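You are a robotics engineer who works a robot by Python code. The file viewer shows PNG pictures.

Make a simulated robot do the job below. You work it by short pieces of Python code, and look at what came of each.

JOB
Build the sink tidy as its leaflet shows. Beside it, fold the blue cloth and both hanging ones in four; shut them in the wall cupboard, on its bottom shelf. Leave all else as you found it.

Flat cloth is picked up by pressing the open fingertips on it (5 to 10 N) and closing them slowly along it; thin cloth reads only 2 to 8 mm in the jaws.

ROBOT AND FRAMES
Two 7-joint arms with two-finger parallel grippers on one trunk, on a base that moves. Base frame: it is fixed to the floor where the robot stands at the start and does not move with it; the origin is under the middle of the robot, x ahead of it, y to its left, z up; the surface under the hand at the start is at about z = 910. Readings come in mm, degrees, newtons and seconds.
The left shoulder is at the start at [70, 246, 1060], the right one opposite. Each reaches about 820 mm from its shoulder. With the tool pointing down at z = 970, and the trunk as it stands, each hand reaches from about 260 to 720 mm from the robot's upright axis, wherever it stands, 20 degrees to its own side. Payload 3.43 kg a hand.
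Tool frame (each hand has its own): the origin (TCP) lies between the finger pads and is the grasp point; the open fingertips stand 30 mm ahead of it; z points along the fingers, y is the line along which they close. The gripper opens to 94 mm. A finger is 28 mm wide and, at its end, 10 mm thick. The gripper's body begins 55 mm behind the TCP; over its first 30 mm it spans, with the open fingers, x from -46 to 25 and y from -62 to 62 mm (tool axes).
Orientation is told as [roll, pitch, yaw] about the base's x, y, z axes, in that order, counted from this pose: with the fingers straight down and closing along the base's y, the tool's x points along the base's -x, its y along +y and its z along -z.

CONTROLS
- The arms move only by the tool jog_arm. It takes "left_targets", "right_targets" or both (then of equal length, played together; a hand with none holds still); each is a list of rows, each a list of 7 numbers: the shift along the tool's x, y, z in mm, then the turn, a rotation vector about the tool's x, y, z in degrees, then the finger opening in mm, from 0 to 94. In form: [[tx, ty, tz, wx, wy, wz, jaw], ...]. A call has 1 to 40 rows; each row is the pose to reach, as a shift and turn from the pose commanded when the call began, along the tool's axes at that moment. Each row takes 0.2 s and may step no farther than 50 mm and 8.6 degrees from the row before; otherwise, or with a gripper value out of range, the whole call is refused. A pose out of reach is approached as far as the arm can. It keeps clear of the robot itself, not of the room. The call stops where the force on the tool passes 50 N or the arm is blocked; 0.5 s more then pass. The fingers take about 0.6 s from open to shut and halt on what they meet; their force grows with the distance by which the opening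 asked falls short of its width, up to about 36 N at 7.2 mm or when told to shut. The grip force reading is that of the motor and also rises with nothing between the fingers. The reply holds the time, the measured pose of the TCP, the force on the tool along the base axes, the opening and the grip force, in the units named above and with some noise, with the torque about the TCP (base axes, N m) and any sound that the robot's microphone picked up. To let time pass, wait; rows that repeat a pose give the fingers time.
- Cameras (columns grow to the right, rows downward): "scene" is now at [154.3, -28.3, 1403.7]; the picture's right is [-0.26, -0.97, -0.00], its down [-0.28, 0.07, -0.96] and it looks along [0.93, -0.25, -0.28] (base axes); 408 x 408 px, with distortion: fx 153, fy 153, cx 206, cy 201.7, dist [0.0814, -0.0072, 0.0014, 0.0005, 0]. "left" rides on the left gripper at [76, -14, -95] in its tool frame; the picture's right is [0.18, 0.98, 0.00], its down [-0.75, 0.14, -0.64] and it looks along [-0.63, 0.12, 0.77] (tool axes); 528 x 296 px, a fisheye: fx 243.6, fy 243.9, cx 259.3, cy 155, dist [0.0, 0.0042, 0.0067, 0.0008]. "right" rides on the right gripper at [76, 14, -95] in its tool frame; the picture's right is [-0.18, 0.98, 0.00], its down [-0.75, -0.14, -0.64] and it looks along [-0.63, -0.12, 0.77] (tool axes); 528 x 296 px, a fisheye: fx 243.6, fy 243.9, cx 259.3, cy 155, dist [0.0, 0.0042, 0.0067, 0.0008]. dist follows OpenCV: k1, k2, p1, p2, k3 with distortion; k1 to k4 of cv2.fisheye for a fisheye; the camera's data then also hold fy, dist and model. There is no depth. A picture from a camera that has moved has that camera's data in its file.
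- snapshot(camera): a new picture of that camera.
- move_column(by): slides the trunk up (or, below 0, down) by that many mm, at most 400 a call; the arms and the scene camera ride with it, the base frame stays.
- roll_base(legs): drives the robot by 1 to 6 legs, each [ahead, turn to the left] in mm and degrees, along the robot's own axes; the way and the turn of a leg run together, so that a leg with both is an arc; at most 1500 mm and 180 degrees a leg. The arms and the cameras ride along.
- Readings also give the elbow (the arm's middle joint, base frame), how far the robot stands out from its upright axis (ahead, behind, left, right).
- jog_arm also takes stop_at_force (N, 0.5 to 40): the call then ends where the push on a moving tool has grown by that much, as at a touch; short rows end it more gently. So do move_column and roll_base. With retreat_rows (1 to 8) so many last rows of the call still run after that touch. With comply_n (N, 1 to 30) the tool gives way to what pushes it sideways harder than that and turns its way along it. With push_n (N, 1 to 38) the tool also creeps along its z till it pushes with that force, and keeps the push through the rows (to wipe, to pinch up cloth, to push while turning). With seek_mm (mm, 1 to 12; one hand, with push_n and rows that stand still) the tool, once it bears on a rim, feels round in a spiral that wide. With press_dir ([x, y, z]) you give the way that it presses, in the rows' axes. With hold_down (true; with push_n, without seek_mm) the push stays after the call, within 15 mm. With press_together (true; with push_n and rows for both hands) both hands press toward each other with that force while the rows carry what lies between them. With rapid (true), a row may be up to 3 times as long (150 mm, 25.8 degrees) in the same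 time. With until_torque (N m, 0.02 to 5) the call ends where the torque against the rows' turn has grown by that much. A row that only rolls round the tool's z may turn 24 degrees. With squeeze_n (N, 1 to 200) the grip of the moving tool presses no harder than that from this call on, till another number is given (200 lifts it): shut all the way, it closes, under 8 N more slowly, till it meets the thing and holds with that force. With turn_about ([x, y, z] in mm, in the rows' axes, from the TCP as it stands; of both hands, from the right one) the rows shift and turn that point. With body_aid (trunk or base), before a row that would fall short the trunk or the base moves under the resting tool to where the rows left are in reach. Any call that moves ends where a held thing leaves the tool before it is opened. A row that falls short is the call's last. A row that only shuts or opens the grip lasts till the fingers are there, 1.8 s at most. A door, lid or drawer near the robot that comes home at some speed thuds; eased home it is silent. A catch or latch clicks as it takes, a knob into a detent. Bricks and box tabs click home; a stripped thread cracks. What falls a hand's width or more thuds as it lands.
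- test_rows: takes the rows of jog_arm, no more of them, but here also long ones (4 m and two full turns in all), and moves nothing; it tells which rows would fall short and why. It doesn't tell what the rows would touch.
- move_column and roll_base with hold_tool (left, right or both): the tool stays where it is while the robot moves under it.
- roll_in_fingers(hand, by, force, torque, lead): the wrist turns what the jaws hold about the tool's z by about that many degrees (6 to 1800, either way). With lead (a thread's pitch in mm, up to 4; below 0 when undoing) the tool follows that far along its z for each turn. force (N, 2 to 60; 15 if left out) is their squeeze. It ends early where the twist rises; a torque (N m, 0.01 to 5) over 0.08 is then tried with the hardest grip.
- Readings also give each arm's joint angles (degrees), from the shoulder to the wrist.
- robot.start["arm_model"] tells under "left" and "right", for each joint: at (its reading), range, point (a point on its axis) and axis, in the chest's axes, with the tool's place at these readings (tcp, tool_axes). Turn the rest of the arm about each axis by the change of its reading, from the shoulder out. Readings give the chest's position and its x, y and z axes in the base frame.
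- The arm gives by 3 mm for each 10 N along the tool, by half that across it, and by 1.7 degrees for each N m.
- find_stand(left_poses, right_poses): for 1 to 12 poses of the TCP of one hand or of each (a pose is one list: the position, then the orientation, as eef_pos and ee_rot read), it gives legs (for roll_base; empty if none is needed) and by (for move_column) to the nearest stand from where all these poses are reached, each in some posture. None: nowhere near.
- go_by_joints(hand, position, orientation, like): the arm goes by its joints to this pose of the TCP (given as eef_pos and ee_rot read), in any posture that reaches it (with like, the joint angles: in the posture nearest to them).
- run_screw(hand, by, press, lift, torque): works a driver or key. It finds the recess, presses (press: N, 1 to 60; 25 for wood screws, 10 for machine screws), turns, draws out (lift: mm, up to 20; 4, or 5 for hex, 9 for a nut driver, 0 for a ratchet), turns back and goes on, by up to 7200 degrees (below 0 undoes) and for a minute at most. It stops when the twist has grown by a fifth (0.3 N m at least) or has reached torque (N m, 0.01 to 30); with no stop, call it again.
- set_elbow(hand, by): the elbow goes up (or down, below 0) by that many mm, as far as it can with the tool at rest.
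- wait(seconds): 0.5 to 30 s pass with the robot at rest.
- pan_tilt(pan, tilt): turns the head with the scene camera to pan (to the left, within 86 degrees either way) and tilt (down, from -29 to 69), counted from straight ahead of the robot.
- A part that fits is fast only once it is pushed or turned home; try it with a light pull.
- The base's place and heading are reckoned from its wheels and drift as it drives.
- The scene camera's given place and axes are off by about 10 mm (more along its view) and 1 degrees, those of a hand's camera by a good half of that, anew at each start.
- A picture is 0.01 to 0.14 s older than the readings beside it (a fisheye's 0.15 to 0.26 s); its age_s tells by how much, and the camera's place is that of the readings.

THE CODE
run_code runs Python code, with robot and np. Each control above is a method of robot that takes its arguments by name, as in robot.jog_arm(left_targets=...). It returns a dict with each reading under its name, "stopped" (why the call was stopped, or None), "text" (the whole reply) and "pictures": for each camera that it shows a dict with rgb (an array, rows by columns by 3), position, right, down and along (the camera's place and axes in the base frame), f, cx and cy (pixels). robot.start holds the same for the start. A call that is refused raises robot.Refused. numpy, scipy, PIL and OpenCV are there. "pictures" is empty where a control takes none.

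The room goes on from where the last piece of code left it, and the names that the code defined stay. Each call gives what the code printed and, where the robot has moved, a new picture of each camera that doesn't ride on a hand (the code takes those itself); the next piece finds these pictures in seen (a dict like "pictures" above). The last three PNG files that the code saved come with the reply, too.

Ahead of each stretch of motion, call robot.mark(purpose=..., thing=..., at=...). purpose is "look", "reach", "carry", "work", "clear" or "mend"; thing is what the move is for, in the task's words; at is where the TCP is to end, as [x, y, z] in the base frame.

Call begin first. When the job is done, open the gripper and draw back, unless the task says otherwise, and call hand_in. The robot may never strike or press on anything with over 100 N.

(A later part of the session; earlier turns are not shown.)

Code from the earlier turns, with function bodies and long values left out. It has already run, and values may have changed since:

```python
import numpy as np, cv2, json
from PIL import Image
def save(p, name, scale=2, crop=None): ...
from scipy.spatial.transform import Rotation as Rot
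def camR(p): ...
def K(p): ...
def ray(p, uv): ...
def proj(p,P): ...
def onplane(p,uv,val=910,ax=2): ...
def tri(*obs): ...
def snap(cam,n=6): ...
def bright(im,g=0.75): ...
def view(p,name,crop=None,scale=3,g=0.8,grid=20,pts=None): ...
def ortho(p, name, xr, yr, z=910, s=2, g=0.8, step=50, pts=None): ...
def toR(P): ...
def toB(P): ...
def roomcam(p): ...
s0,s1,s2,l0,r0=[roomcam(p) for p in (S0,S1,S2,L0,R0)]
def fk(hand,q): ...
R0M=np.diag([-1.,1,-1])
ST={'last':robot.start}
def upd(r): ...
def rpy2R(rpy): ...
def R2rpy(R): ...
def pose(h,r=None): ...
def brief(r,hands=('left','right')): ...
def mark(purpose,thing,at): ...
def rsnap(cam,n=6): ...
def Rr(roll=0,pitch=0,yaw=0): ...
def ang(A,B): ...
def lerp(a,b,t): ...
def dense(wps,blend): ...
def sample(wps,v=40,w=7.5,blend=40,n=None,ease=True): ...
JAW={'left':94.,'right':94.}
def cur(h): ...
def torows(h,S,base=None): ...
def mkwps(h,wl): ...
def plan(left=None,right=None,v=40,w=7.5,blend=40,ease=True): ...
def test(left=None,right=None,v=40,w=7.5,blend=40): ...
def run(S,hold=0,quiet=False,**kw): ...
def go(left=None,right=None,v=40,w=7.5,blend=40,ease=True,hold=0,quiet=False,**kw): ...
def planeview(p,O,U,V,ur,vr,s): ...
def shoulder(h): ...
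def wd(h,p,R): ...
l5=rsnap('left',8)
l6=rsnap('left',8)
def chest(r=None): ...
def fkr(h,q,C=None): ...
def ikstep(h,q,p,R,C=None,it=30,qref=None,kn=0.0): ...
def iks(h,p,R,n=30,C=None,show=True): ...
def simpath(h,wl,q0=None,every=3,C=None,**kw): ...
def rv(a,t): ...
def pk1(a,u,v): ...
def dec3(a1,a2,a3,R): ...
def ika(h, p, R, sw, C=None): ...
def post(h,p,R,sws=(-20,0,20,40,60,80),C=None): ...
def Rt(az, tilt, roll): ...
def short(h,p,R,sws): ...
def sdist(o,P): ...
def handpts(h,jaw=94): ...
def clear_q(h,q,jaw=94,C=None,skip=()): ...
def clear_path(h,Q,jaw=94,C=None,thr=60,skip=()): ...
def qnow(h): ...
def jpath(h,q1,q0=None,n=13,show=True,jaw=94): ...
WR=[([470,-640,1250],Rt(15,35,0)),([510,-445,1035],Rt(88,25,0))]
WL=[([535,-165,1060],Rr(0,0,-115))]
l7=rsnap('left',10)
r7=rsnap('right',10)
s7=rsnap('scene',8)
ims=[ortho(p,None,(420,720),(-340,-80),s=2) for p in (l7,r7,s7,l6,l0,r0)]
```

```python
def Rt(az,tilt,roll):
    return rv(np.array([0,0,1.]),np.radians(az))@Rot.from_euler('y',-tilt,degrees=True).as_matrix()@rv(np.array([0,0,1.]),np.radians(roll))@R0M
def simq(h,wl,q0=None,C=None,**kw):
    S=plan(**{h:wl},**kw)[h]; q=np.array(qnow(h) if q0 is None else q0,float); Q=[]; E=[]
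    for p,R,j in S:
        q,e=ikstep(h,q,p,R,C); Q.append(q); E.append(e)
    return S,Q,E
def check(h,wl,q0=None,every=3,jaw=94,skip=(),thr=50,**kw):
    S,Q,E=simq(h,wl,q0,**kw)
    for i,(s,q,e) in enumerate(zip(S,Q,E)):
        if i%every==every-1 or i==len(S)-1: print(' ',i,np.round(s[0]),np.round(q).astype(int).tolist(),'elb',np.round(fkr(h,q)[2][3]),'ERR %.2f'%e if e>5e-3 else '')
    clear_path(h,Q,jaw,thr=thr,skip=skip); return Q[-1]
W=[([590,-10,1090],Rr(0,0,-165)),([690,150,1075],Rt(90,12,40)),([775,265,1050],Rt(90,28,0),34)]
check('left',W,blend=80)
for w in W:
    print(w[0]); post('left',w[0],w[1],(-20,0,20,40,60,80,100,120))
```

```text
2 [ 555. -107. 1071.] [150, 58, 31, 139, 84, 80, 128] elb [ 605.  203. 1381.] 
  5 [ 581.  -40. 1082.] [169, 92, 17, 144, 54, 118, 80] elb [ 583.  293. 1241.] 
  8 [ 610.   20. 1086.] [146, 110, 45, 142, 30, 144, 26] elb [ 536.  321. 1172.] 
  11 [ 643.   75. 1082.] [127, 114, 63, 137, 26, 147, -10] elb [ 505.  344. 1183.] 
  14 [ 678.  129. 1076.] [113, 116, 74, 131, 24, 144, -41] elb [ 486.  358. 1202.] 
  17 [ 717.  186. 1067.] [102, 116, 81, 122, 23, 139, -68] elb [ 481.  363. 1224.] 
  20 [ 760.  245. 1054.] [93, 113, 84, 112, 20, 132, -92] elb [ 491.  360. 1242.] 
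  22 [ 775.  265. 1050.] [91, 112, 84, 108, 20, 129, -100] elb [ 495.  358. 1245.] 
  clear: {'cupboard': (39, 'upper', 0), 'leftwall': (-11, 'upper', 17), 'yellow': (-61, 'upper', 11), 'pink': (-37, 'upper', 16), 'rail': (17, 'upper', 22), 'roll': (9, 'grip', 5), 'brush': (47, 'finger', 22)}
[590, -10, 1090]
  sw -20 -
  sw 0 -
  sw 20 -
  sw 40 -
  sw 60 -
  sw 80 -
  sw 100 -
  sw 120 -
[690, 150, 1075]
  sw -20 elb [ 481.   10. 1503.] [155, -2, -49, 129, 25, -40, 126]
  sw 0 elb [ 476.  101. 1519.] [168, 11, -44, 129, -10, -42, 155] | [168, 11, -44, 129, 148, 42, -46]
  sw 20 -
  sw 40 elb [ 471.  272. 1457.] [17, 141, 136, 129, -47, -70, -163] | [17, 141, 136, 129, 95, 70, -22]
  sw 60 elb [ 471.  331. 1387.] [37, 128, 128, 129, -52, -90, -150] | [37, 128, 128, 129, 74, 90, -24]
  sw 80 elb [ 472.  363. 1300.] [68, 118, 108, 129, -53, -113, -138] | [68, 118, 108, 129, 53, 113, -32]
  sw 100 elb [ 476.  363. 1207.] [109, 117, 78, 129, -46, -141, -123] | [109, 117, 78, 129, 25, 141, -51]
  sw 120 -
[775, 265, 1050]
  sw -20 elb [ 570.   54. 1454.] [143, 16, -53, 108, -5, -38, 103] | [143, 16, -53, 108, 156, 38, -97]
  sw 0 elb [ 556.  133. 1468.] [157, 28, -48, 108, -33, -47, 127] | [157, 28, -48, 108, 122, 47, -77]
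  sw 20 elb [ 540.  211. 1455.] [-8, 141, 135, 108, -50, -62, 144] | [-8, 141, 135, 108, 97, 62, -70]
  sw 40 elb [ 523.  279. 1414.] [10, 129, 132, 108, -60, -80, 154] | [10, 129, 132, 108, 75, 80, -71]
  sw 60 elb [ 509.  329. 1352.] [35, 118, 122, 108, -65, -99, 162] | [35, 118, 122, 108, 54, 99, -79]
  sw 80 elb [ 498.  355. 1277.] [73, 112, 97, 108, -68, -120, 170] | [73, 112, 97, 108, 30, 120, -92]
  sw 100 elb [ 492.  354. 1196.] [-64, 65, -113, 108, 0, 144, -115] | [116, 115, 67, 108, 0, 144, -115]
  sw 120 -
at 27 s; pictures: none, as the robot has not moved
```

```python
def mkC(hd,a0=151.3,b0=-42.2,z=1249.5): return np.array([a0,b0,z]), rv(np.array([0,0,1.]),np.radians(hd))
def simq(h,wl,q0=None,C=None,v=40,w=7.5,blend=40):
    q=np.array(qnow(h) if q0 is None else q0,float); P,R,_,_=fkr(h,q,C)
    wps=[(P,R,JAW[h])]+mkwps(h,wl)[1:]
    S=sample(wps,v,w,blend); Q=[]; E=[]
    for p,R,j in S:
        q,e=ikstep(h,q,p,R,C); Q.append(q); E.append(e)
    return S,Q,E
def check(h,wl,q0=None,C=None,every=3,jaw=94,skip=(),thr=50,**kw):
    S,Q,E=simq(h,wl,q0,C,**kw)
    for i,(s,q,e) in enumerate(zip(S,Q,E)):
        if i%every==every-1 or i==len(S)-1: print(' ',i,np.round(s[0]),np.round(q).astype(int).tolist(),'elb',np.round(fkr(h,q,C)[2][3]),'ERR %.2f'%e if e>5e-3 else '')
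    clear_path(h,Q,jaw,C,thr=thr,skip=skip); return Q[-1]
print(ST[('left','d')][[0,10,20,-1]])
check('left',[([535,-165,1060],Rr(0,0,-115))],q0=[168,-4,24,50,103,164,129],every=4)
for hd in (-42,-28,-18):
    C=mkC(hd); print('heading',hd)
    for sw in (0,20):
      for br in (1,-1):
        qs=[q for q in ika('left',[535,-165,1040],Rr(0,0,-115),sw,C) if q[1]<90 and q[5]*br>0]
        if not qs: continue
        print(' sw',sw,'br',br)
        if br>0: W=[([585,0,1020],Rt(20,-10,-185)),([690,160,1030],Rt(90,15,40)),([775,270,1040],Rt(90,28,0))]
        else: W=[([585,0,1020],Rt(0,-10,-100)),([690,160,1030],Rt(90,15,180)),([775,270,1040],Rt(90,28,180))]
        check('left',W,qs[0],C,every=6,blend=80,thr=30)
```

```text
[624.9 626.8 623.9 252.9]
  3 [ 531. -219. 1387.] [168, 21, 45, 90, 116, 118, 161] elb [ 481.  106. 1517.] 
  7 [ 533. -195. 1242.] [162, 34, 44, 116, 114, 93, 161] elb [ 537.  136. 1483.] 
  11 [ 535. -171. 1096.] [149, 38, 37, 131, 103, 70, 156] elb [ 583.  121. 1444.] 
  13 [ 535. -165. 1060.] [145, 37, 34, 132, 99, 64, 155] elb [ 593.  110. 1433.] 
  clear: {}
heading -42
 sw 0 br -1
  5 [ 605.   27. 1023.] [164, 12, -24, 140, -1, -34, -65] elb [ 493.   77. 1512.] 
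  11 [ 730.  211. 1035.] [151, 15, -48, 120, -11, -34, -71] elb [ 543.   67. 1480.] 
  14 [ 775.  270. 1040.] [145, 20, -51, 108, -13, -37, -72] elb [ 574.   72. 1454.] 
  clear: {'yellow': (16, 'cam', 14), 'roll': (-4, 'grip', 3)}
 sw 20 br 1
  5 [ 576.  -34. 1025.] [168, 25, -12, 142, 138, 34, 72] elb [ 516.  133. 1497.] 
  11 [ 639.   83. 1025.] [170, 25, -32, 134, 132, 44, 8] elb [ 511.  148. 1497.] 
  17 [ 716.  193. 1033.] [169, 30, -43, 122, 114, 48, -37] elb [ 525.  169. 1483.] 
  22 [ 775.  270. 1040.] [164, 36, -46, 108, 106, 53, -71] elb [ 552.  179. 1459.] 
  clear: {'roll': (5, 'grip', 5)}
 sw 20 br -1
  5 [ 605.   27. 1023.] [167, 19, -23, 140, -15, -36, -52] elb [ 502.  112. 1507.] 
  11 [ 730.  211. 1035.] [157, 20, -46, 120, -25, -38, -58] elb [ 539.  103. 1485.] 
  14 [ 775.  270. 1040.] [151, 25, -49, 108, -26, -41, -60] elb [ 567.  108. 1461.] 
  clear: {'yellow': (16, 'cam', 14), 'roll': (-4, 'grip', 3)}
heading -28
 sw 0 br -1
  5 [ 605.   27. 1023.] [155, 6, -4, 128, 4, -40, -60] elb [ 475.   99. 1498.] 
  11 [ 730.  211. 1035.] [144, 6, -29, 111, -6, -41, -65] elb [ 516.   95. 1467.] 
  14 [ 775.  270. 1040.] [137, 10, -33, 100, -8, -46, -66] elb [ 545.  102. 1440.] 
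  clear: {'yellow': (16, 'cam', 14), 'roll': (-4, 'grip', 3)}
 sw 20 br 1
  5 [ 576.  -34. 1025.] [150, 32, 16, 130, 118, 48, 83] elb [ 531.  202. 1451.] 
  11 [ 639.   83. 1025.] [157, 41, 0, 124, 106, 65, 22] elb [ 517.  259. 1438.] 
  17 [ 716.  193. 1033.] [159, 41, -12, 113, 95, 68, -32] elb [ 512.  266. 1439.] 
  22 [ 775.  270. 1040.] [152, 41, -15, 99, 92, 71, -70] elb [ 531.  256. 1426.] 
  clear: {'roll': (5, 'grip', 5)}
 sw 20 br -1
  5 [ 605.   27. 1023.] [155, 26, 3, 128, -27, -48, -31] elb [ 509.  188. 1474.] 
  11 [ 730.  211. 1035.] [153, 26, -19, 111, -37, -54, -37] elb [ 516.  198. 1465.] 
  14 [ 775.  270. 1040.] [147, 29, -21, 100, -38, -59, -41] elb [ 537.  200. 1444.] 
  clear: {'yellow': (16, 'cam', 14), 'roll': (-4, 'grip', 3)}
heading -18
 sw 0 br -1
  5 [ 605.   27. 1023.] [149, -1, 7, 119, 8, -45, -59] elb [ 456.  110. 1483.] 
  11 [ 730.  211. 1035.] [139, 0, -18, 103, -2, -48, -62] elb [ 496.  113. 1451.] 
  14 [ 775.  270. 1040.] [132, 3, -23, 90, -4, -52, -63] elb [ 523.  123. 1422.] 
  clear: {'yellow': (16, 'cam', 14), 'roll': (-4, 'grip', 3)}
 sw 20 br 1
  5 [ 576.  -34. 1025.] [140, 23, 29, 120, 122, 52, 78] elb [ 511.  206. 1440.] 
  11 [ 639.   83. 1025.] [142, 34, 18, 115, 108, 67, 19] elb [ 506.  262. 1427.] 
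  17 [ 716.  193. 1033.] [143, 35, 8, 105, 97, 72, -34] elb [ 502.  274. 1424.] 
  22 [ 775.  270. 1040.] [138, 34, 3, 90, 93, 75, -73] elb [ 519.  266. 1408.] 
  clear: {'roll': (5, 'grip', 5)}
 sw 20 br -1
  5 [ 605.   27. 1023.] [146, 18, 16, 119, -21, -52, -33] elb [ 491.  191. 1463.] 
  11 [ 730.  211. 1035.] [143, 19, -5, 103, -31, -58, -38] elb [ 502.  205. 1450.] 
  14 [ 775.  270. 1040.] [137, 21, -8, 90, -32, -63, -42] elb [ 522.  209. 1427.] 
  clear: {'yellow': (16, 'cam', 14), 'roll': (-4, 'grip', 3)}
at 27 s; pictures: none, as the robot has not moved
```

```python
mark('reach','sink tidy body',[775,270,1040])
brief(robot.set_elbow(hand='left',by=95),('left',))
W=[([570,0,1030],Rt(15,-16,-180),60),([680,160,1035],Rt(90,12,40),40)]
check('left',W,every=2,blend=80,jaw=60)
test(left=W,blend=80)
```

```text
t 28.3 stopped: None
  left p [ 534.9 -164.6 1060.3] rpy [  -0.1    0.1 -114.8] F [0.3 1.  0. ] T [-0.13, 0.05, -0.01] gap 93.9 gf 0.0 elb [ 532.6   71.7 1488. ] q [156.  21.  24. 132. 122.  48. 147.]
  base [151.3 -42.3] hd -41.9 chest z 1249.8
  1 [ 542. -130. 1054.] [159, 30, 17, 137, 118, 47, 134] elb [ 548.  117. 1478.] 
  3 [ 552.  -85. 1046.] [165, 41, 5, 141, 113, 50, 113] elb [ 556.  177. 1457.] 
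  5 [ 563.  -41. 1038.] [170, 26, -11, 142, 144, 39, 68] elb [ 511.  143. 1499.] 
  7 [ 579.    1. 1034.] [169, 21, -20, 140, 153, 41, 36] elb [ 501.  129. 1507.] 
  9 [ 598.   39. 1032.] [170, 22, -27, 138, 147, 44, 19] elb [ 503.  137. 1505.] 
  11 [ 621.   74. 1032.] [170, 22, -31, 136, 141, 45, 4] elb [ 502.  138. 1505.] 
  13 [ 645.  109. 1033.] [170, 21, -36, 134, 136, 43, -9] elb [ 501.  139. 1505.] 
  15 [ 668.  143. 1034.] [170, 21, -41, 132, 132, 39, -22] elb [ 501.  142. 1505.] 
  17 [ 680.  160. 1035.] [170, 21, -44, 131, 130, 37, -29] elb [ 502.  144. 1504.] 
  clear: {'roll': (9, 'grip', 5)}
18 rows: every row is in reach
at 28 s; pictures: scene
```

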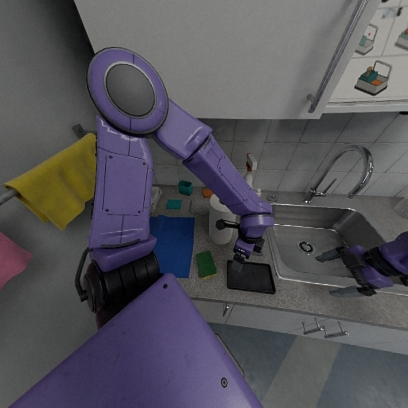

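```python
for W in ([([530,-10,1035],Rt(-10,-22,-150),50),([590,110,1035],Rt(0,-18,-205),40),([700,190,1035],Rt(90,14,30),36)],
          [([535,20,1040],Rt(-10,-25,-150),50),([700,190,1035],Rt(90,14,30),36)]):
    check('left',W,every=2,blend=60,jaw=50)
    test(left=W,blend=60)
```

```text
1 [ 534. -130. 1055.] [158, 30, 19, 137, 119, 50, 133] elb [ 552.  115. 1475.] 
  3 [ 532.  -86. 1048.] [162, 41, 9, 140, 116, 55, 112] elb [ 564.  169. 1453.] 
  5 [ 533.  -42. 1041.] [169, 48, -3, 142, 113, 62, 89] elb [ 561.  213. 1434.] 
  7 [ 540.    1. 1036.] [169, 21, -16, 143, 150, 48, 42] elb [ 504.  127. 1506.] 
  9 [ 556.   41. 1035.] [168, 16, -26, 142, 158, 47, 11] elb [ 490.  108. 1514.] 
  11 [ 576.   79. 1035.] [170, 17, -35, 140, 156, 47, -10] elb [ 490.  123. 1513.] 
  13 [ 604.  115. 1035.] [170, 19, -42, 137, 151, 47, -27] elb [ 494.  132. 1510.] 
  15 [ 640.  147. 1035.] [169, 20, -44, 132, 144, 45, -37] elb [ 501.  137. 1506.] 
  17 [ 680.  176. 1035.] [167, 21, -46, 128, 137, 40, -43] elb [ 509.  135. 1501.] 
  19 [ 700.  190. 1035.] [166, 22, -47, 126, 134, 36, -46] elb [ 514.  136. 1499.] 
  clear: {'roll': (27, 'grip', 4)}
20 rows: every row is in reach
  1 [ 535. -125. 1056.] [159, 31, 18, 137, 119, 50, 132] elb [ 552.  122. 1475.] 
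  3 [ 535.  -75. 1051.] [165, 43, 6, 141, 116, 57, 110] elb [ 560.  184. 1450.] 
  5 [ 536.  -24. 1045.] [170, 26, -10, 142, 144, 50, 67] elb [ 512.  145. 1498.] 
  7 [ 547.   20. 1041.] [169, 23, -19, 141, 146, 54, 41] elb [ 505.  135. 1504.] 
  9 [ 570.   56. 1039.] [170, 24, -25, 138, 138, 57, 26] elb [ 508.  142. 1501.] 
  11 [ 599.   86. 1038.] [170, 23, -29, 136, 132, 56, 12] elb [ 507.  144. 1501.] 
  13 [ 628.  116. 1037.] [170, 23, -34, 134, 128, 53, -3] elb [ 506.  145. 1501.] 
  15 [ 657.  145. 1036.] [170, 23, -39, 131, 126, 49, -17] elb [ 507.  148. 1501.] 
  17 [ 686.  175. 1035.] [170, 24, -44, 128, 125, 43, -33] elb [ 509.  154. 1498.] 
  19 [ 700.  190. 1035.] [170, 25, -47, 126, 126, 39, -42] elb [ 511.  158. 1496.] 
  clear: {'roll': (22, 'grip', 4)}
20 rows: every row is in reach
at 28 s; pictures: scene
```

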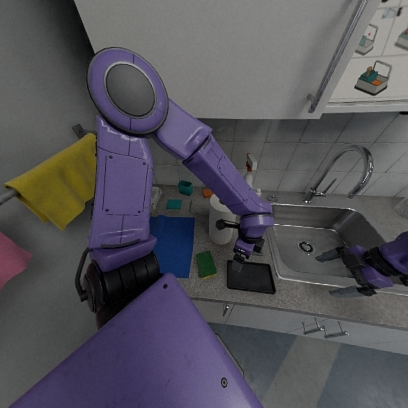

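```python
for hd in (-38,-33,-28): print(hd,{k:(round(v[0]),v[1]) for k,v in clear_q('left',qnow('left'),94,mkC(hd)).items() if v[0]<60})
C=mkC(-28)
P,R,_,_=fkr('left',qnow('left'),C); print(P,R2rpy(R))
W=[([555,50,1045],Rr(0,0,-140),45),([700,190,1040],Rt(90,14,50),36),([775,270,1040],Rt(90,28,0),36)]
q=check('left',W,C=C,every=3,blend=80,jaw=50)
print('back')
Z90=rv(np.array([0,0,1.]),np.pi/2)
W2=[([790,315,975],None),([780,300,1020],None),([600,130,1025],Rt(110,28,0)),([510,-40,1020],Rt(150,28,0)),([512,-288,1010],Rt(180,28,0))]
q=check('left',W2,q0=q,C=C,every=3,blend=80,jaw=10)
print('cup'); post('left',[985,130,965],Rt(-10,22,180),(-20,0,20,40,60,90),C)
print('sponge'); post('left',[985,-25,935],Rt(-25,32,180),(-20,0,20,40,60,90),C)
```

```text
-38 {'roll': (36, 'grip')}
-33 {'roll': (18, 'grip')}
-28 {'roll': (21, 'grip')}
[ 553.8  -69.9 1060.4] [  -0.     0.1 -100.7]
  2 [ 554.  -13. 1053.] [162, 29, 14, 140, 114, 48, 128] elb [ 488.  212. 1483.] 
  5 [ 567.   45. 1047.] [169, 37, 1, 142, 107, 52, 98] elb [ 475.  262. 1471.] 
  8 [ 597.   90. 1044.] [170, 29, -10, 138, 119, 47, 60] elb [ 461.  236. 1491.] 
  11 [ 636.  128. 1042.] [168, 33, -14, 130, 112, 54, 32] elb [ 473.  251. 1478.] 
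  14 [ 674.  165. 1041.] [166, 35, -16, 123, 108, 59, 5] elb [ 486.  257. 1466.] 
  17 [ 710.  202. 1040.] [162, 37, -17, 115, 104, 63, -22] elb [ 500.  257. 1455.] 
  20 [ 743.  236. 1040.] [156, 38, -17, 107, 100, 66, -47] elb [ 517.  250. 1443.] 
  23 [ 772.  267. 1040.] [152, 38, -17, 100, 97, 68, -68] elb [ 531.  243. 1433.] 
  24 [ 775.  270. 1040.] [151, 38, -17, 99, 97, 67, -70] elb [ 533.  242. 1432.] 
  clear: {'roll': (24, 'grip', 0), 'brush': (39, 'finger', 24)}
back
  2 [ 777.  275. 1032.] [148, 39, -16, 95, 101, 71, -57] elb [ 542.  243. 1420.] 
  5 [ 779.  282. 1023.] [145, 41, -15, 90, 106, 73, -43] elb [ 549.  249. 1407.] 
  8 [ 781.  288. 1013.] [144, 44, -15, 85, 111, 74, -27] elb [ 552.  258. 1396.] 
  11 [ 783.  295. 1004.] [144, 47, -16, 83, 115, 73, -10] elb [ 551.  270. 1387.] 
  14 [785. 301. 996.] [145, 50, -18, 82, 120, 70, 8] elb [ 546.  283. 1382.] 
  17 [787. 306. 990.] [148, 51, -21, 83, 125, 64, 28] elb [ 538.  295. 1382.] 
  20 [786. 309. 991.] [153, 51, -26, 87, 130, 56, 50] elb [ 528.  300. 1392.] 
  23 [ 756.  278. 1018.] [159, 46, -28, 96, 127, 60, 39] elb [ 512.  292. 1419.] 
  26 [ 726.  249. 1021.] [160, 44, -25, 102, 122, 65, 24] elb [ 510.  282. 1429.] 
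  29 [ 697.  221. 1022.] [159, 41, -21, 108, 117, 68, 10] elb [ 510.  269. 1438.] 
  32 [ 667.  194. 1023.] [158, 38, -16, 115, 112, 70, -2] elb [ 512.  252. 1447.] 
  35 [ 635.  162. 1024.] [156, 34, -10, 122, 108, 71, -12] elb [ 514.  231. 1456.] 
  38 [ 579.   88. 1024.] [151, 29, 6, 128, 109, 73, -13] elb [ 526.  193. 1457.] 
  41 [ 528.  -12. 1021.] [141, 25, 22, 124, 123, 72, 11] elb [ 550.  152. 1438.] 
  44 [ 511. -129. 1016.] [130, 15, 35, 110, 136, 69, 31] elb [ 564.   86. 1411.] 
  47 [ 512. -248. 1012.] [120, 3, 41, 89, 143, 71, 43] elb [ 558.   14. 1375.] 
  49 [ 512. -288. 1010.] [117, -2, 42, 81, 145, 72, 46] elb [ 551.  -10. 1359.] 
  clear: {'leftwall': (-3, 'cam', 20), 'counter': (49, 'finger', 19), 'yellow': (-28, 'wrist', 20), 'pink': (14, 'upper', 20), 'rail': (-6, 'fore', 20), 'roll': (-22, 'cam', 42), 'brush': (29, 'finger', 13), 'gsponge': (44, 'finger', 43)}
cup
  sw -20 elb [ 615.  109. 1289.] [104, 19, -25, 47, 46, -45, 166] | [104, 19, -25, 47, -158, 45, -38]
  sw 0 -
  sw 20 elb [ 615.  175. 1289.] [106, 35, 11, 47, -11, -43, -171] | [106, 35, 11, 47, 147, 43, -13]
  sw 40 elb [ 612.  205. 1272.] [102, 43, 31, 47, -35, -48, -160] | [102, 43, 31, 47, 119, 48, -5]
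  sw 60 elb [ 608.  226. 1247.] [94, 50, 55, 47, -56, -56, -152] | [94, 50, 55, 47, 95, 56, -2]
  sw 90 elb [ 599.  239. 1200.] [74, 53, 98, 47, -80, -69, -147] | [74, 53, 98, 47, 62, 69, -5]
sponge
  sw -20 elb [ 604.   49. 1263.] [98, 7, -21, 45, 56, -32, 148] | [98, 7, -21, 45, -140, 32, -48]
  sw 0 elb [ 612.   80. 1268.] [100, 15, -3, 45, 24, -27, 161]
  sw 20 elb [ 618.  111. 1263.] [99, 23, 16, 45, 155, 27, -15]
  sw 40 elb [ 620.  139. 1247.] [95, 31, 36, 45, -41, -32, -166] | [95, 31, 36, 45, 122, 32, -3]
  sw 60 elb [ 618.  161. 1224.] [88, 36, 58, 45, -64, -40, -158] | [88, 36, 58, 45, 96, 40, 2]
  sw 90 elb [ 609.  175. 1179.] [72, 39, 95, 45, -89, -52, -154] | [72, 39, 95, 45, 64, 52, -1]
at 28 s; pictures: none, as the robot has not moved
```

```python
mark('reach','sink tidy body',[775,270,1040])
brief(robot.roll_base(legs=[[0,12]],hold_tool='both'))
l8=rsnap('left',10); r8=rsnap('right',10); s8=rsnap('scene',8)
W=[([545,20,1045],Rt(0,-10,-145),45),([700,190,1040],Rt(90,14,50),36)]
q=check('left',W,every=2,blend=80,jaw=50)
test(left=W,blend=80)
```

```text
t 31.3 stopped: None
  left p [ 534.2 -166.8 1059.9] rpy [   0.2    0.1 -114.9] F [-0.   0.1  0.1] T [-0.01, 0.02, 0.0] gap 93.9 gf 0.0 elb [ 512.4   82.4 1474. ] q [146.  12.  36. 121. 124.  52. 142.]
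  right p [ 508.  -446.1 1034.8] rpy [  0. -25.  88.] F [-1.1  1.8 -1. ] T [-0.13, -0.11, -0.03] gap 93.9 gf 0.0 elb [ 175.6 -564.3 1257. ] q [94. 48. 78. 90. 90. 91. 72.]
  base [146.8 -40.2] hd -30.3 chest z 1249.6
  1 [ 537. -109. 1055.] [149, 22, 30, 129, 120, 51, 129] elb [ 524.  139. 1472.] 
  3 [ 543.  -35. 1049.] [156, 36, 18, 137, 114, 55, 108] elb [ 523.  216. 1459.] 
  5 [ 560.   22. 1046.] [164, 43, 5, 138, 109, 61, 84] elb [ 510.  263. 1447.] 
  7 [ 585.   63. 1044.] [168, 45, -3, 135, 105, 66, 62] elb [ 500.  280. 1443.] 
  9 [ 614.   95. 1043.] [169, 42, -9, 132, 105, 66, 42] elb [ 494.  273. 1453.] 
  11 [ 642.  127. 1042.] [170, 42, -13, 128, 102, 67, 24] elb [ 493.  277. 1451.] 
  13 [ 671.  158. 1041.] [170, 41, -18, 124, 100, 66, 7] elb [ 492.  276. 1453.] 
  15 [ 696.  185. 1040.] [170, 42, -21, 121, 98, 64, -7] elb [ 492.  278. 1451.] 
  16 [ 700.  190. 1040.] [170, 42, -21, 120, 98, 63, -10] elb [ 492.  279. 1451.] 
  clear: {'yellow': (44, 'upper', 8), 'pink': (40, 'upper', 8), 'roll': (26, 'grip', 2)}
17 rows: every row is in reach
at 31 s; pictures: scene
```

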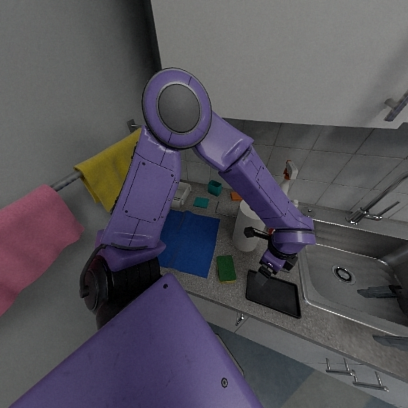

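```python
W=[([530,-20,1045],Rt(0,-8,-140),50),([590,75,1040],Rt(30,-6,-200),40)]
q=check('left',W,every=20,blend=70,jaw=50)
mark('reach','sink tidy body',[775,270,1040])
go(left=W,blend=70)
l9=rsnap('left',8); view(l9,'a.png',None,2.5)
```

```text
9 [ 590.   75. 1040.] [170, 20, -16, 139, 147, 37, 32] elb [ 456.  192. 1509.] 
  clear: {'yellow': (45, 'upper', 6), 'pink': (41, 'upper', 6), 'roll': (34, 'grip', 2)}
t 34.2 stopped: None
  left p [ 590.    74.8 1040.2] rpy [   2.1   -5.6 -170.1] F [ 0.5 -0.   0.7] T [-0.01, 0.05, 0.0] gap 41.0 gf 0.1 elb [ 455.9  192.4 1509. ] q [170.  20. -16. 139. 147.  37.  32.]
  >> left joints allow a turn about the tool's z of: [200.0, -150.0]
  base [146.8 -40.2] hd -30.3 chest z 1249.6
at 34 s; pictures: scene, a.png
```

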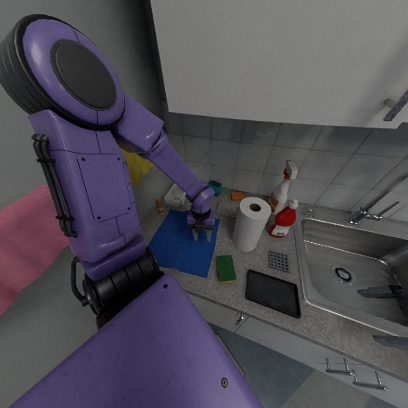

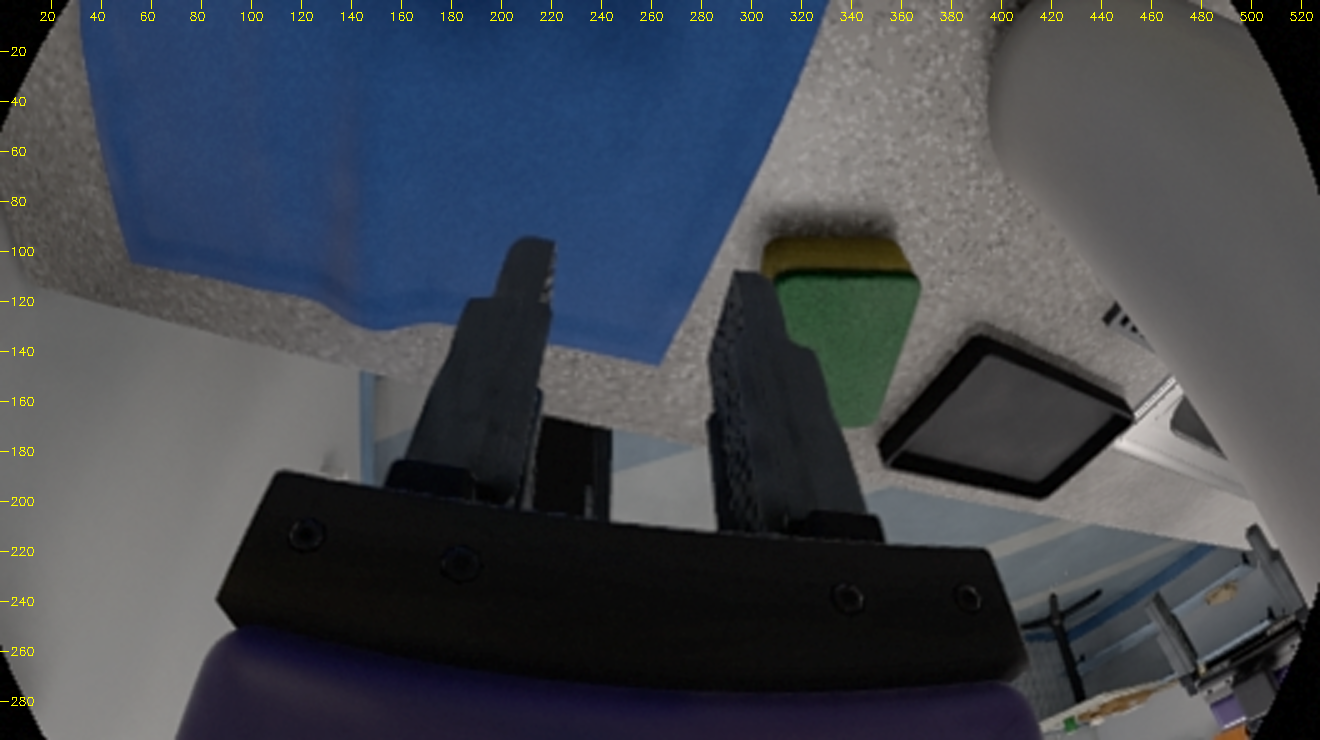

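```python
W=[([775,215,1045],Rt(90,12,0),40)]
q=check('left',W,every=4,jaw=40)
go(left=W)
l10=rsnap('left',12); view(l10,'a.png',None,2.8)
ortho(l10,'b.png',(680,1060),(40,420),s=3,step=20)
```

```text
3 [ 638.  112. 1041.] [167, 27, -19, 129, 134, 48, 4] elb [ 479.  217. 1490.] 
  7 [ 693.  153. 1043.] [164, 33, -20, 117, 123, 57, -28] elb [ 500.  234. 1470.] 
  11 [ 748.  194. 1044.] [160, 38, -20, 107, 115, 61, -60] elb [ 517.  248. 1449.] 
  14 [ 775.  215. 1045.] [159, 41, -19, 102, 111, 62, -76] elb [ 524.  255. 1438.] 
  clear: {}
t 37.6 stopped: None
  left p [ 775.5  214.8 1044.3] rpy [  0.1 -12.2  90. ] F [-0.1  0.3  0.7] T [-0.07, -0.02, -0.01] gap 41.0 gf 0.1 elb [ 524.3  255.  1438. ] q [159.  41. -19. 102. 111.  62. -76.]
  >> left joints allow a turn about the tool's z of: [90.0, -270.0]
  base [146.8 -40.2] hd -30.3 chest z 1249.7
at 38 s; pictures: scene, a.png, b.png
```

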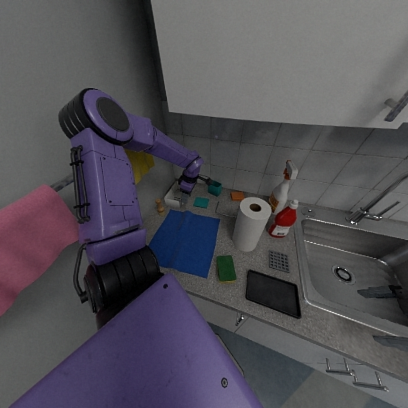

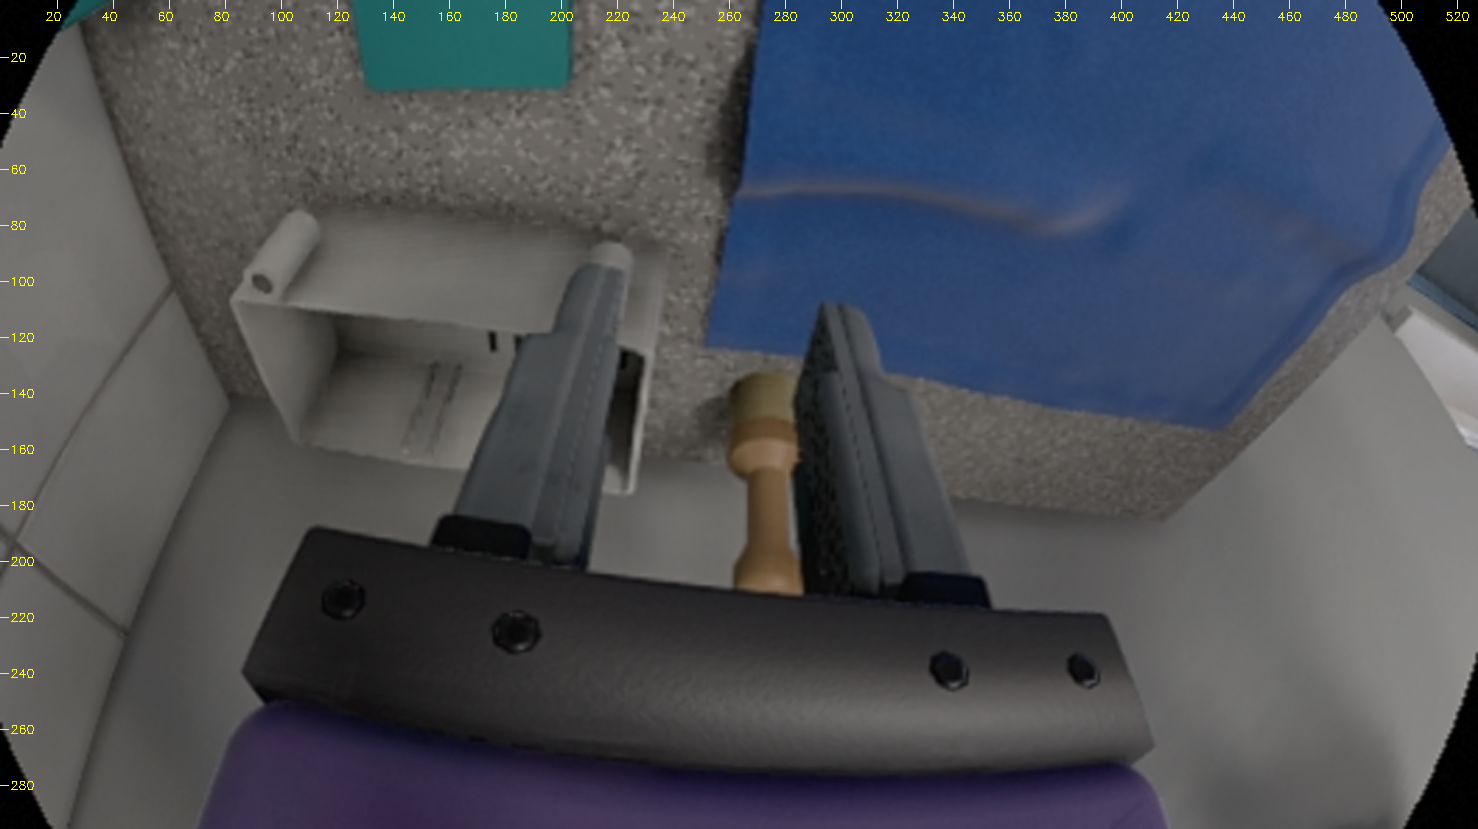

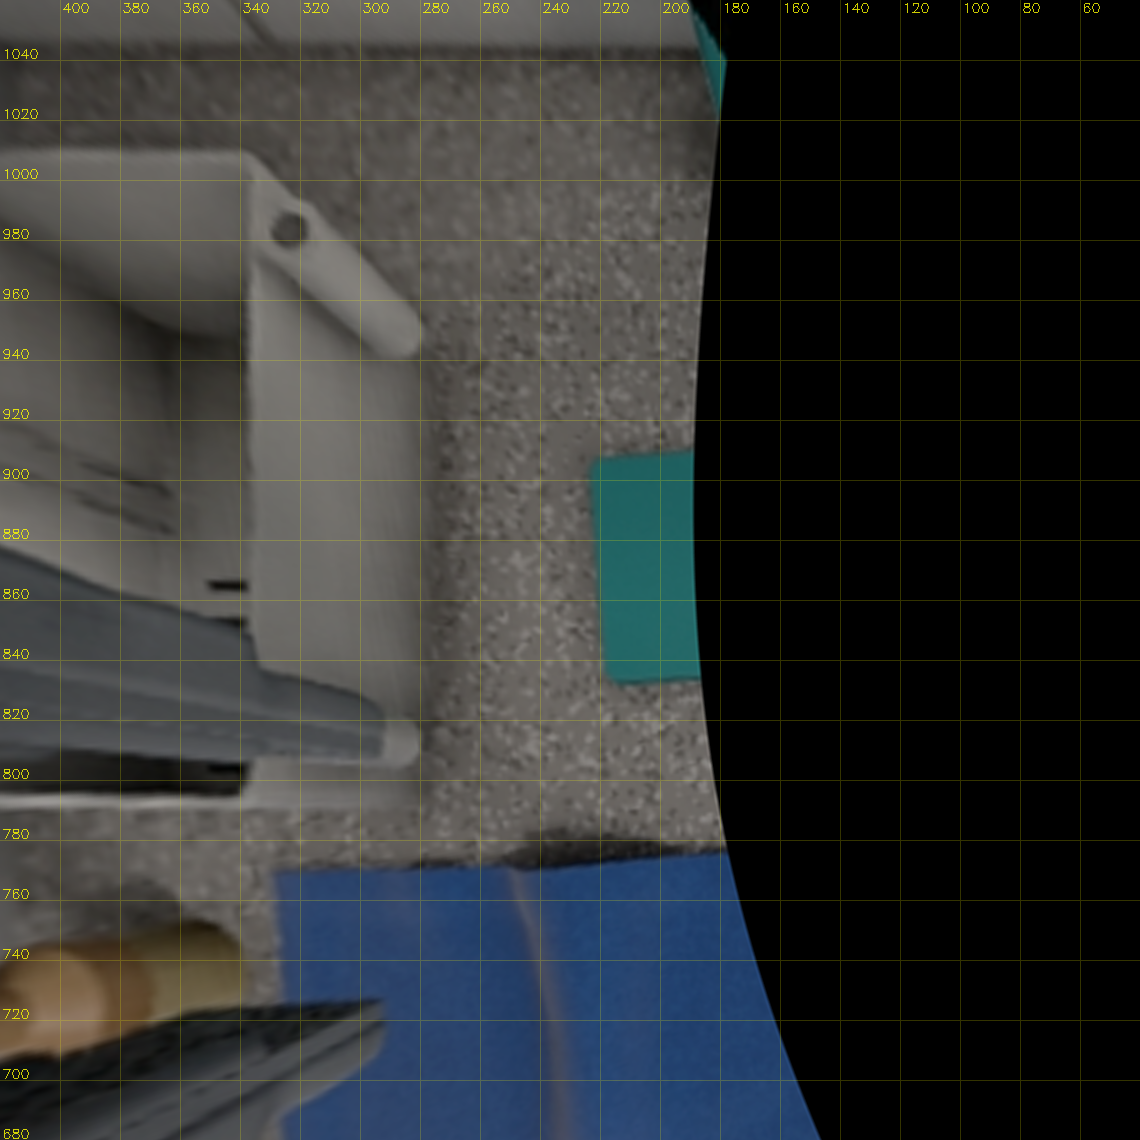

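```python
Rg=Rt(90,25,0)
W=[([792,288,1020],Rg,36)]
q=check('left',W,every=4,jaw=36)
mark('reach','sink tidy body',[792,315,964])
go(left=W)
l11=rsnap('left',12); view(l11,'a.png',None,2.8)
view(l10,'b.png',(70,60,260,190),7,grid=10,g=0.9)
```

```text
3 [ 792.  288. 1020.] [149, 39, -23, 95, 105, 60, -74] elb [ 549.  235. 1422.] 
  clear: {'brush': (32, 'finger', 3)}
t 39.2 stopped: None
  left p [ 791.7  288.2 1019.8] rpy [  0.  -24.8  90. ] F [-0.3 -0.2  0.2] T [0.01, -0.03, -0.02] gap 35.0 gf 0.1 elb [ 548.4  232.7 1423. ] q [149.  39. -23.  96. 106.  59. -74.]
  >> left joints allow a turn about the tool's z of: [100.0, -270.0]
  base [146.8 -40.2] hd -30.3 chest z 1249.6
at 39 s; pictures: scene, a.png, b.png
```

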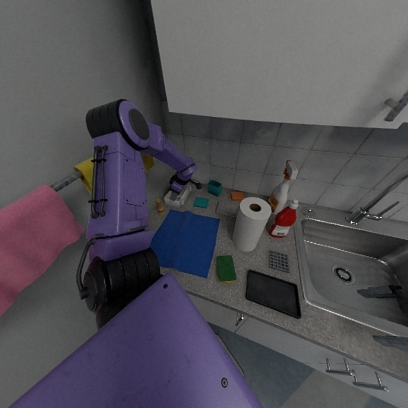

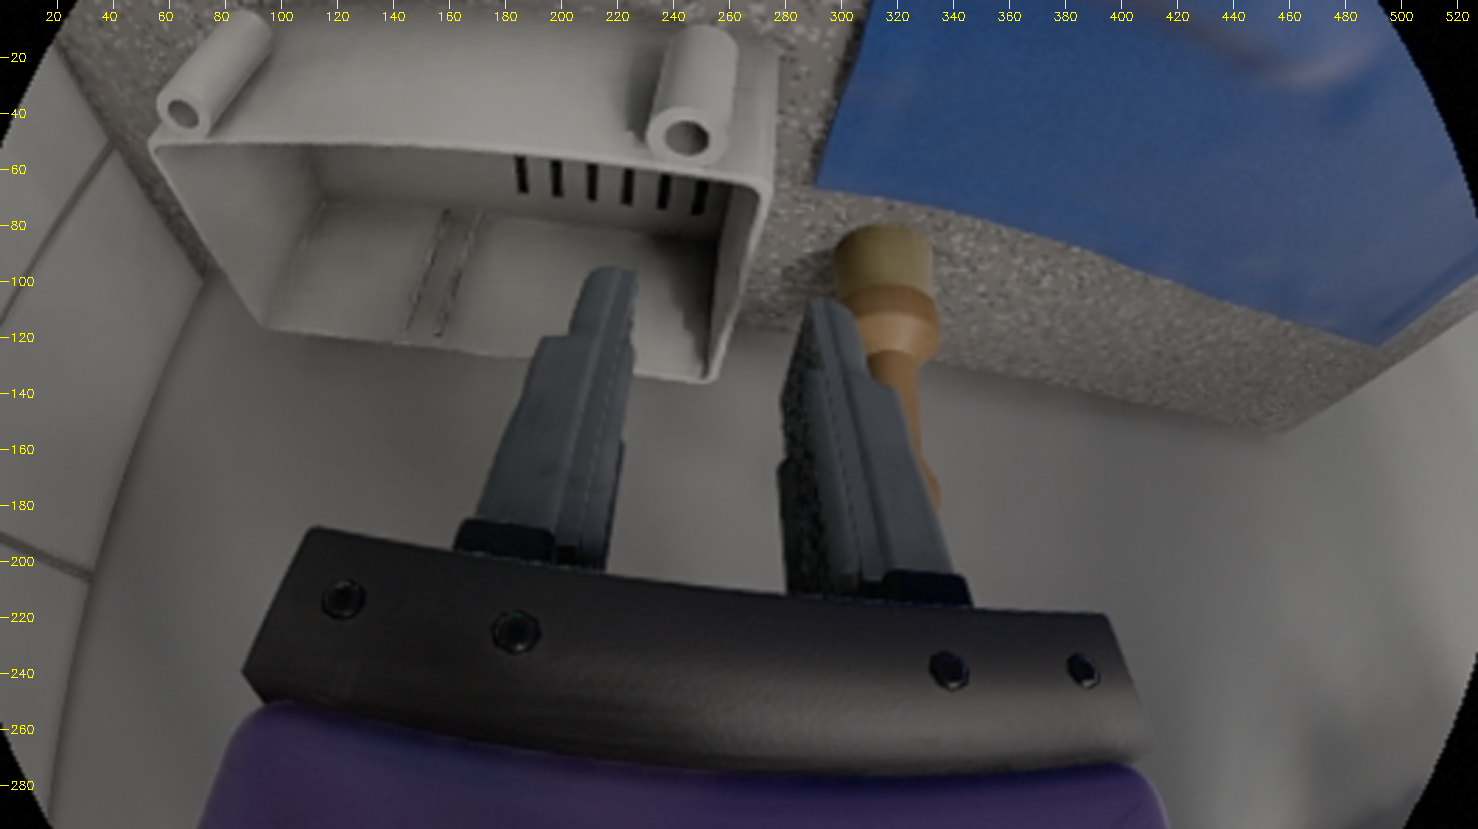

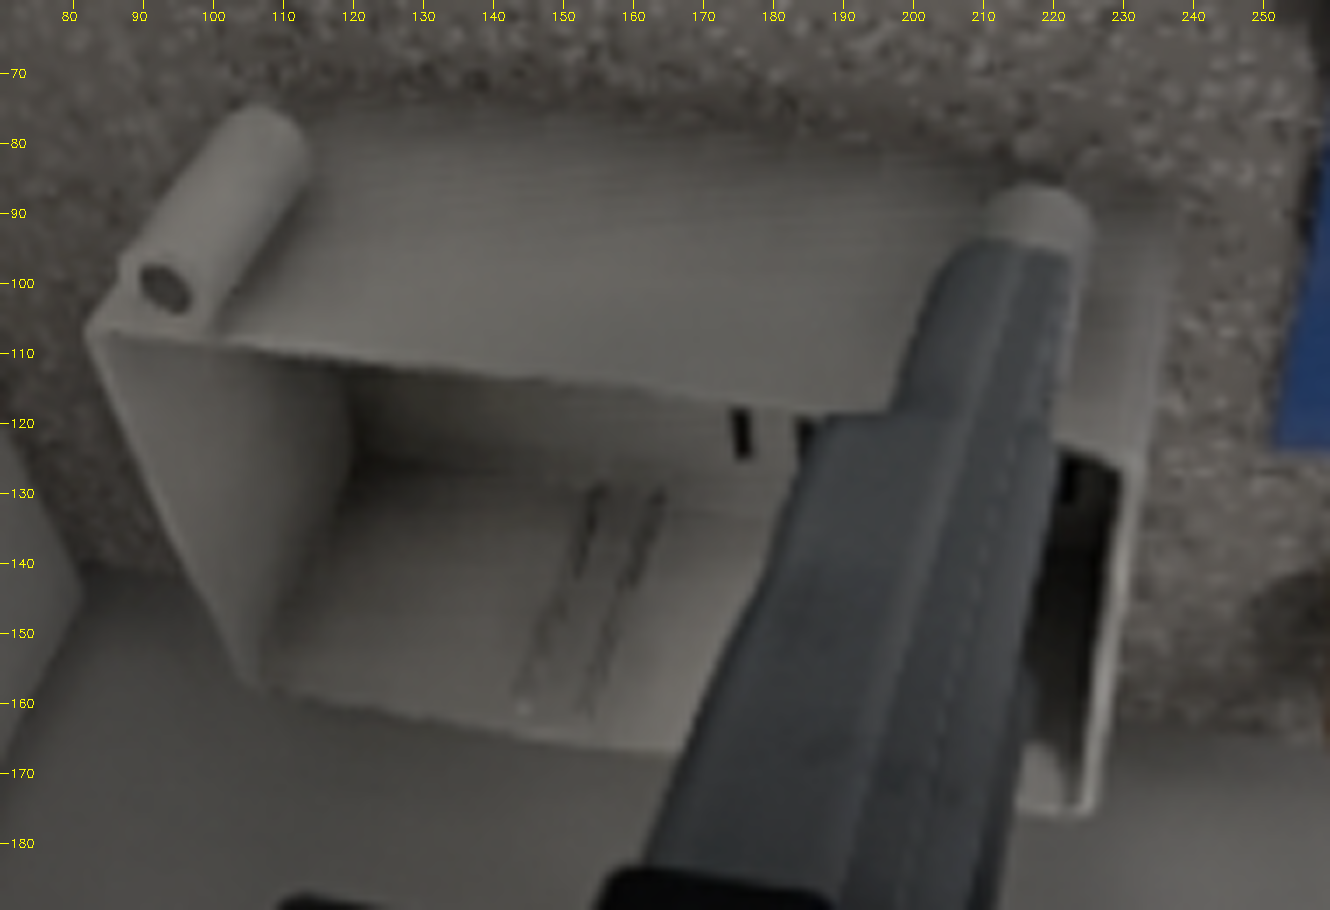

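```python
PICS={}  # name -> (pic, cam, station)
def reg(name,p,cam,st): PICS[name]=(p,cam,st); return p
for n,c,st in [('l7','left',1),('r7','right',1),('l8','left',2),('r8','right',2),('l9','left',2),('l10','left',2),('l11','left',2),('l6','left',1),('l5','left',3),('l0','left',0),('r0','right',0),('s7','scene',1),('s8','scene',2),('s6','scene',1)]:
    reg(n,globals()[n],c,st)
def gray(p):
    return cv2.cvtColor(p['rgb'],cv2.COLOR_RGB2GRAY).astype(np.float32)
def warp(p,g,xr,yr,z,s):
    xs=np.arange(xr[1],xr[0],-1/s); ys=np.arange(yr[1],yr[0],-1/s)
    Y,X=np.meshgrid(ys,xs); P=np.stack([X,Y,np.full_like(X,z)],-1).reshape(-1,3)
    uv=proj(p,P).reshape(X.shape+(2,)).astype(np.float32)
    return cv2.remap(g,uv[...,0],uv[...,1],cv2.INTER_CUBIC)
def automatch(n1,n2,xr=(425,1040),yr=(-420,410),z=910,s=1.5,half=14,srch=7,thr=0.55,step=18,P1=None,P2=None):
    p1=P1 or PICS[n1][0]; p2=P2 or PICS[n2][0]; ims=[]; ms=[]
    for p in (p1,p2):
        im=warp(p,gray(p),xr,yr,z,s); a=cv2.GaussianBlur(im,(0,0),1.0*s); b=cv2.GaussianBlur(im,(0,0),3.5*s)
        ims.append((a-b)/(b+10))
        rgb=np.stack([warp(p,p['rgb'][...,k].astype(np.float32),xr,yr,z,s) for k in range(3)],-1); rgb=cv2.GaussianBlur(rgb,(0,0),3)
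        ms.append((rgb.min(-1)>45)&((rgb.max(-1)-rgb.min(-1))/(rgb.max(-1)+1)<0.2)&(rgb[...,0]>=rgb[...,2]))
    h=int(half*s); sr=int(srch*s); out=[]
    for i in range(h+sr,ims[0].shape[0]-h-sr,int(step*s)):
        for j in range(h+sr,ims[0].shape[1]-h-sr,int(step*s)):
            if not(ms[0][i-h:i+h+1,j-h:j+h+1].all() and ms[1][i-h:i+h+1,j-h:j+h+1].all()): continue
            T=ims[0][i-h:i+h+1,j-h:j+h+1]
            gx,gy=np.gradient(T); ev=np.linalg.eigvalsh(np.cov(gx.ravel(),gy.ravel()))
            if T.std()<0.008 or ev[0]/ev[1]<0.3: continue
            c=cv2.matchTemplate(ims[1][i-h-sr:i+h+sr+1,j-h-sr:j+h+sr+1],T,cv2.TM_CCOEFF_NORMED)
            a,b=np.unravel_index(c.argmax(),c.shape)
            if c[a,b]<thr or min(a,b)<1 or max(a,b)>2*sr-1: continue
            da=a-sr+.5*(c[a-1,b]-c[a+1,b])/(c[a-1,b]-2*c[a,b]+c[a+1,b]); db=b-sr+.5*(c[a,b-1]-c[a,b+1])/(c[a,b-1]-2*c[a,b]+c[a,b+1])
            A=np.array([xr[1]-i/s,yr[1]-j/s,z]); B=A-np.array([da,db,0])/s
            out.append((n1,proj(p1,A)[0],n2,proj(p2,B)[0],A,B-A,c[a,b]))
    return out
M={}
for a,b in [('l10','l11'),('l8','l9'),('l7','l8'),('l8','r8'),('l9','r8'),('l7','r7'),('l9','l10'),('l7','r0'),('l8','r0'),('l9','r0'),('l7','l9')]:
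    M[a,b]=automatch(a,b)
    m=M[a,b]; print(a,b,len(m), (np.median([x[5] for x in m],0),np.std([x[5] for x in m],0),np.mean([x[4] for x in m],0),round(float(np.mean([x[6] for x in m])),2)) if m else '')
print(tri((l10,(93.2,100.6)),(l11,(64.5,40.3))))
print(tri((l10,(225.5,176)),(l11,(255.5,136))))
print(tri((l10,(82,106.5)),(l11,(52.7,51))))
print(tri((l10,(251.5,123.5)),(l11,(290.8,66.5))))
print(tri((l10,(437,153)),(l11,(492.5,123)),(l9,(52,104.5))))
print(tri((l10,(175.7,125)),(l11,(186.5,68.3))))
```

```text
l10 l11 24 (array([-3.2, -3.3,  0. ]), array([0.5, 1.6, 0. ]), array([568.6, 366.8, 910. ]), 0.86)
l8 l9 0 
l7 l8 63 (array([-0.6, -3.2,  0. ]), array([0.4, 0.4, 0. ]), array([ 648.5, -252.1,  910. ]), 0.96)
l8 r8 1 (array([-4.7, -6. ,  0. ]), array([0., 0., 0.]), array([ 677.3, -150.7,  910. ]), 0.58)
l9 r8 0 
l7 r7 0 
l9 l10 0 
l7 r0 1 (array([-3.5,  3.5,  0. ]), array([0., 0., 0.]), array([ 731.3, -384.7,  910. ]), 0.66)
l8 r0 0 
l9 r0 0 
l7 l9 1 (array([-1.9,  3.4,  0. ]), array([0., 0., 0.]), array([ 551.3, -348.7,  910. ]), 0.66)
(array([942. , 280.3, 955.5]), [[-0.3, 0.6], [0.3, -0.9]])
(array([790.7, 322.5, 992.3]), [[0.4, -0.8], [-0.6, 1.1]])
(array([963.2, 292.5, 953.9]), [[-0.2, 0.7], [0.2, -1.0]])
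(array([771.5, 302.8, 937.4]), [[0.1, 0.7], [-0.1, -1.0]])
(array([459.5, 318.7, 906. ]), [[2.7, -0.6], [-1.8, 0.8], [-0.2, -1.6]])
(array([848.4, 306.5, 951.8]), [[1.7, 1.3], [-2.4, -1.8]])
at 39 s; pictures: none, as the robot has not moved
```

```python
for z in (955,960,965,970):
    print(z,'l11',onplane(l11,[(275.5,63.5),(255.5,136),(52.7,50),(94.5,116.5),(64.5,40.3),(244.5,48.5)],z)[:,:2].round(1).tolist())
    print(z,'l10',onplane(l10,[(232.5,124.5),(225.5,176),(82,106.5),(105,157.5),(93.2,100.6)],z)[:,:2].round(1).tolist())
for n in ('l5','l6','l4','s3','s4','l0'): 
    pass
ims=[ortho(p,None,(760,1000),(230,410),z=964,s=2.5) for p in (l11,l10,l5,l6)]
Image.fromarray(np.hstack(ims)).save('a.png')
```

```text
955 l11 [[785.8, 287.8], [783.7, 385.4], [962.0, 291.3], [961.3, 390.1], [943.3, 281.6], [807.2, 279.7]]
955 l10 [[791.3, 289.5], [791.5, 383.0], [961.3, 290.2], [961.6, 383.8], [941.7, 279.8]]
960 l11 [[786.6, 283.2], [784.6, 376.7], [955.4, 286.6], [954.8, 381.3], [937.6, 277.3], [807.1, 275.5]]
960 l10 [[791.3, 284.4], [791.4, 375.1], [956.1, 285.1], [956.5, 375.9], [937.1, 275.0]]
965 l11 [[787.5, 278.7], [785.5, 368.1], [948.9, 281.9], [948.2, 372.4], [931.8, 273.0], [807.1, 271.3]]
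965 l10 [[791.2, 279.3], [791.4, 367.2], [950.9, 280.0], [951.3, 368.0], [932.5, 270.2]]
970 l11 [[788.3, 274.1], [786.4, 359.5], [942.3, 277.3], [941.7, 363.6], [926.0, 268.8], [807.0, 267.1]]
970 l10 [[791.2, 274.2], [791.3, 359.3], [945.7, 274.8], [946.1, 360.0], [927.9, 265.4]]
at 39 s; pictures: a.png
```

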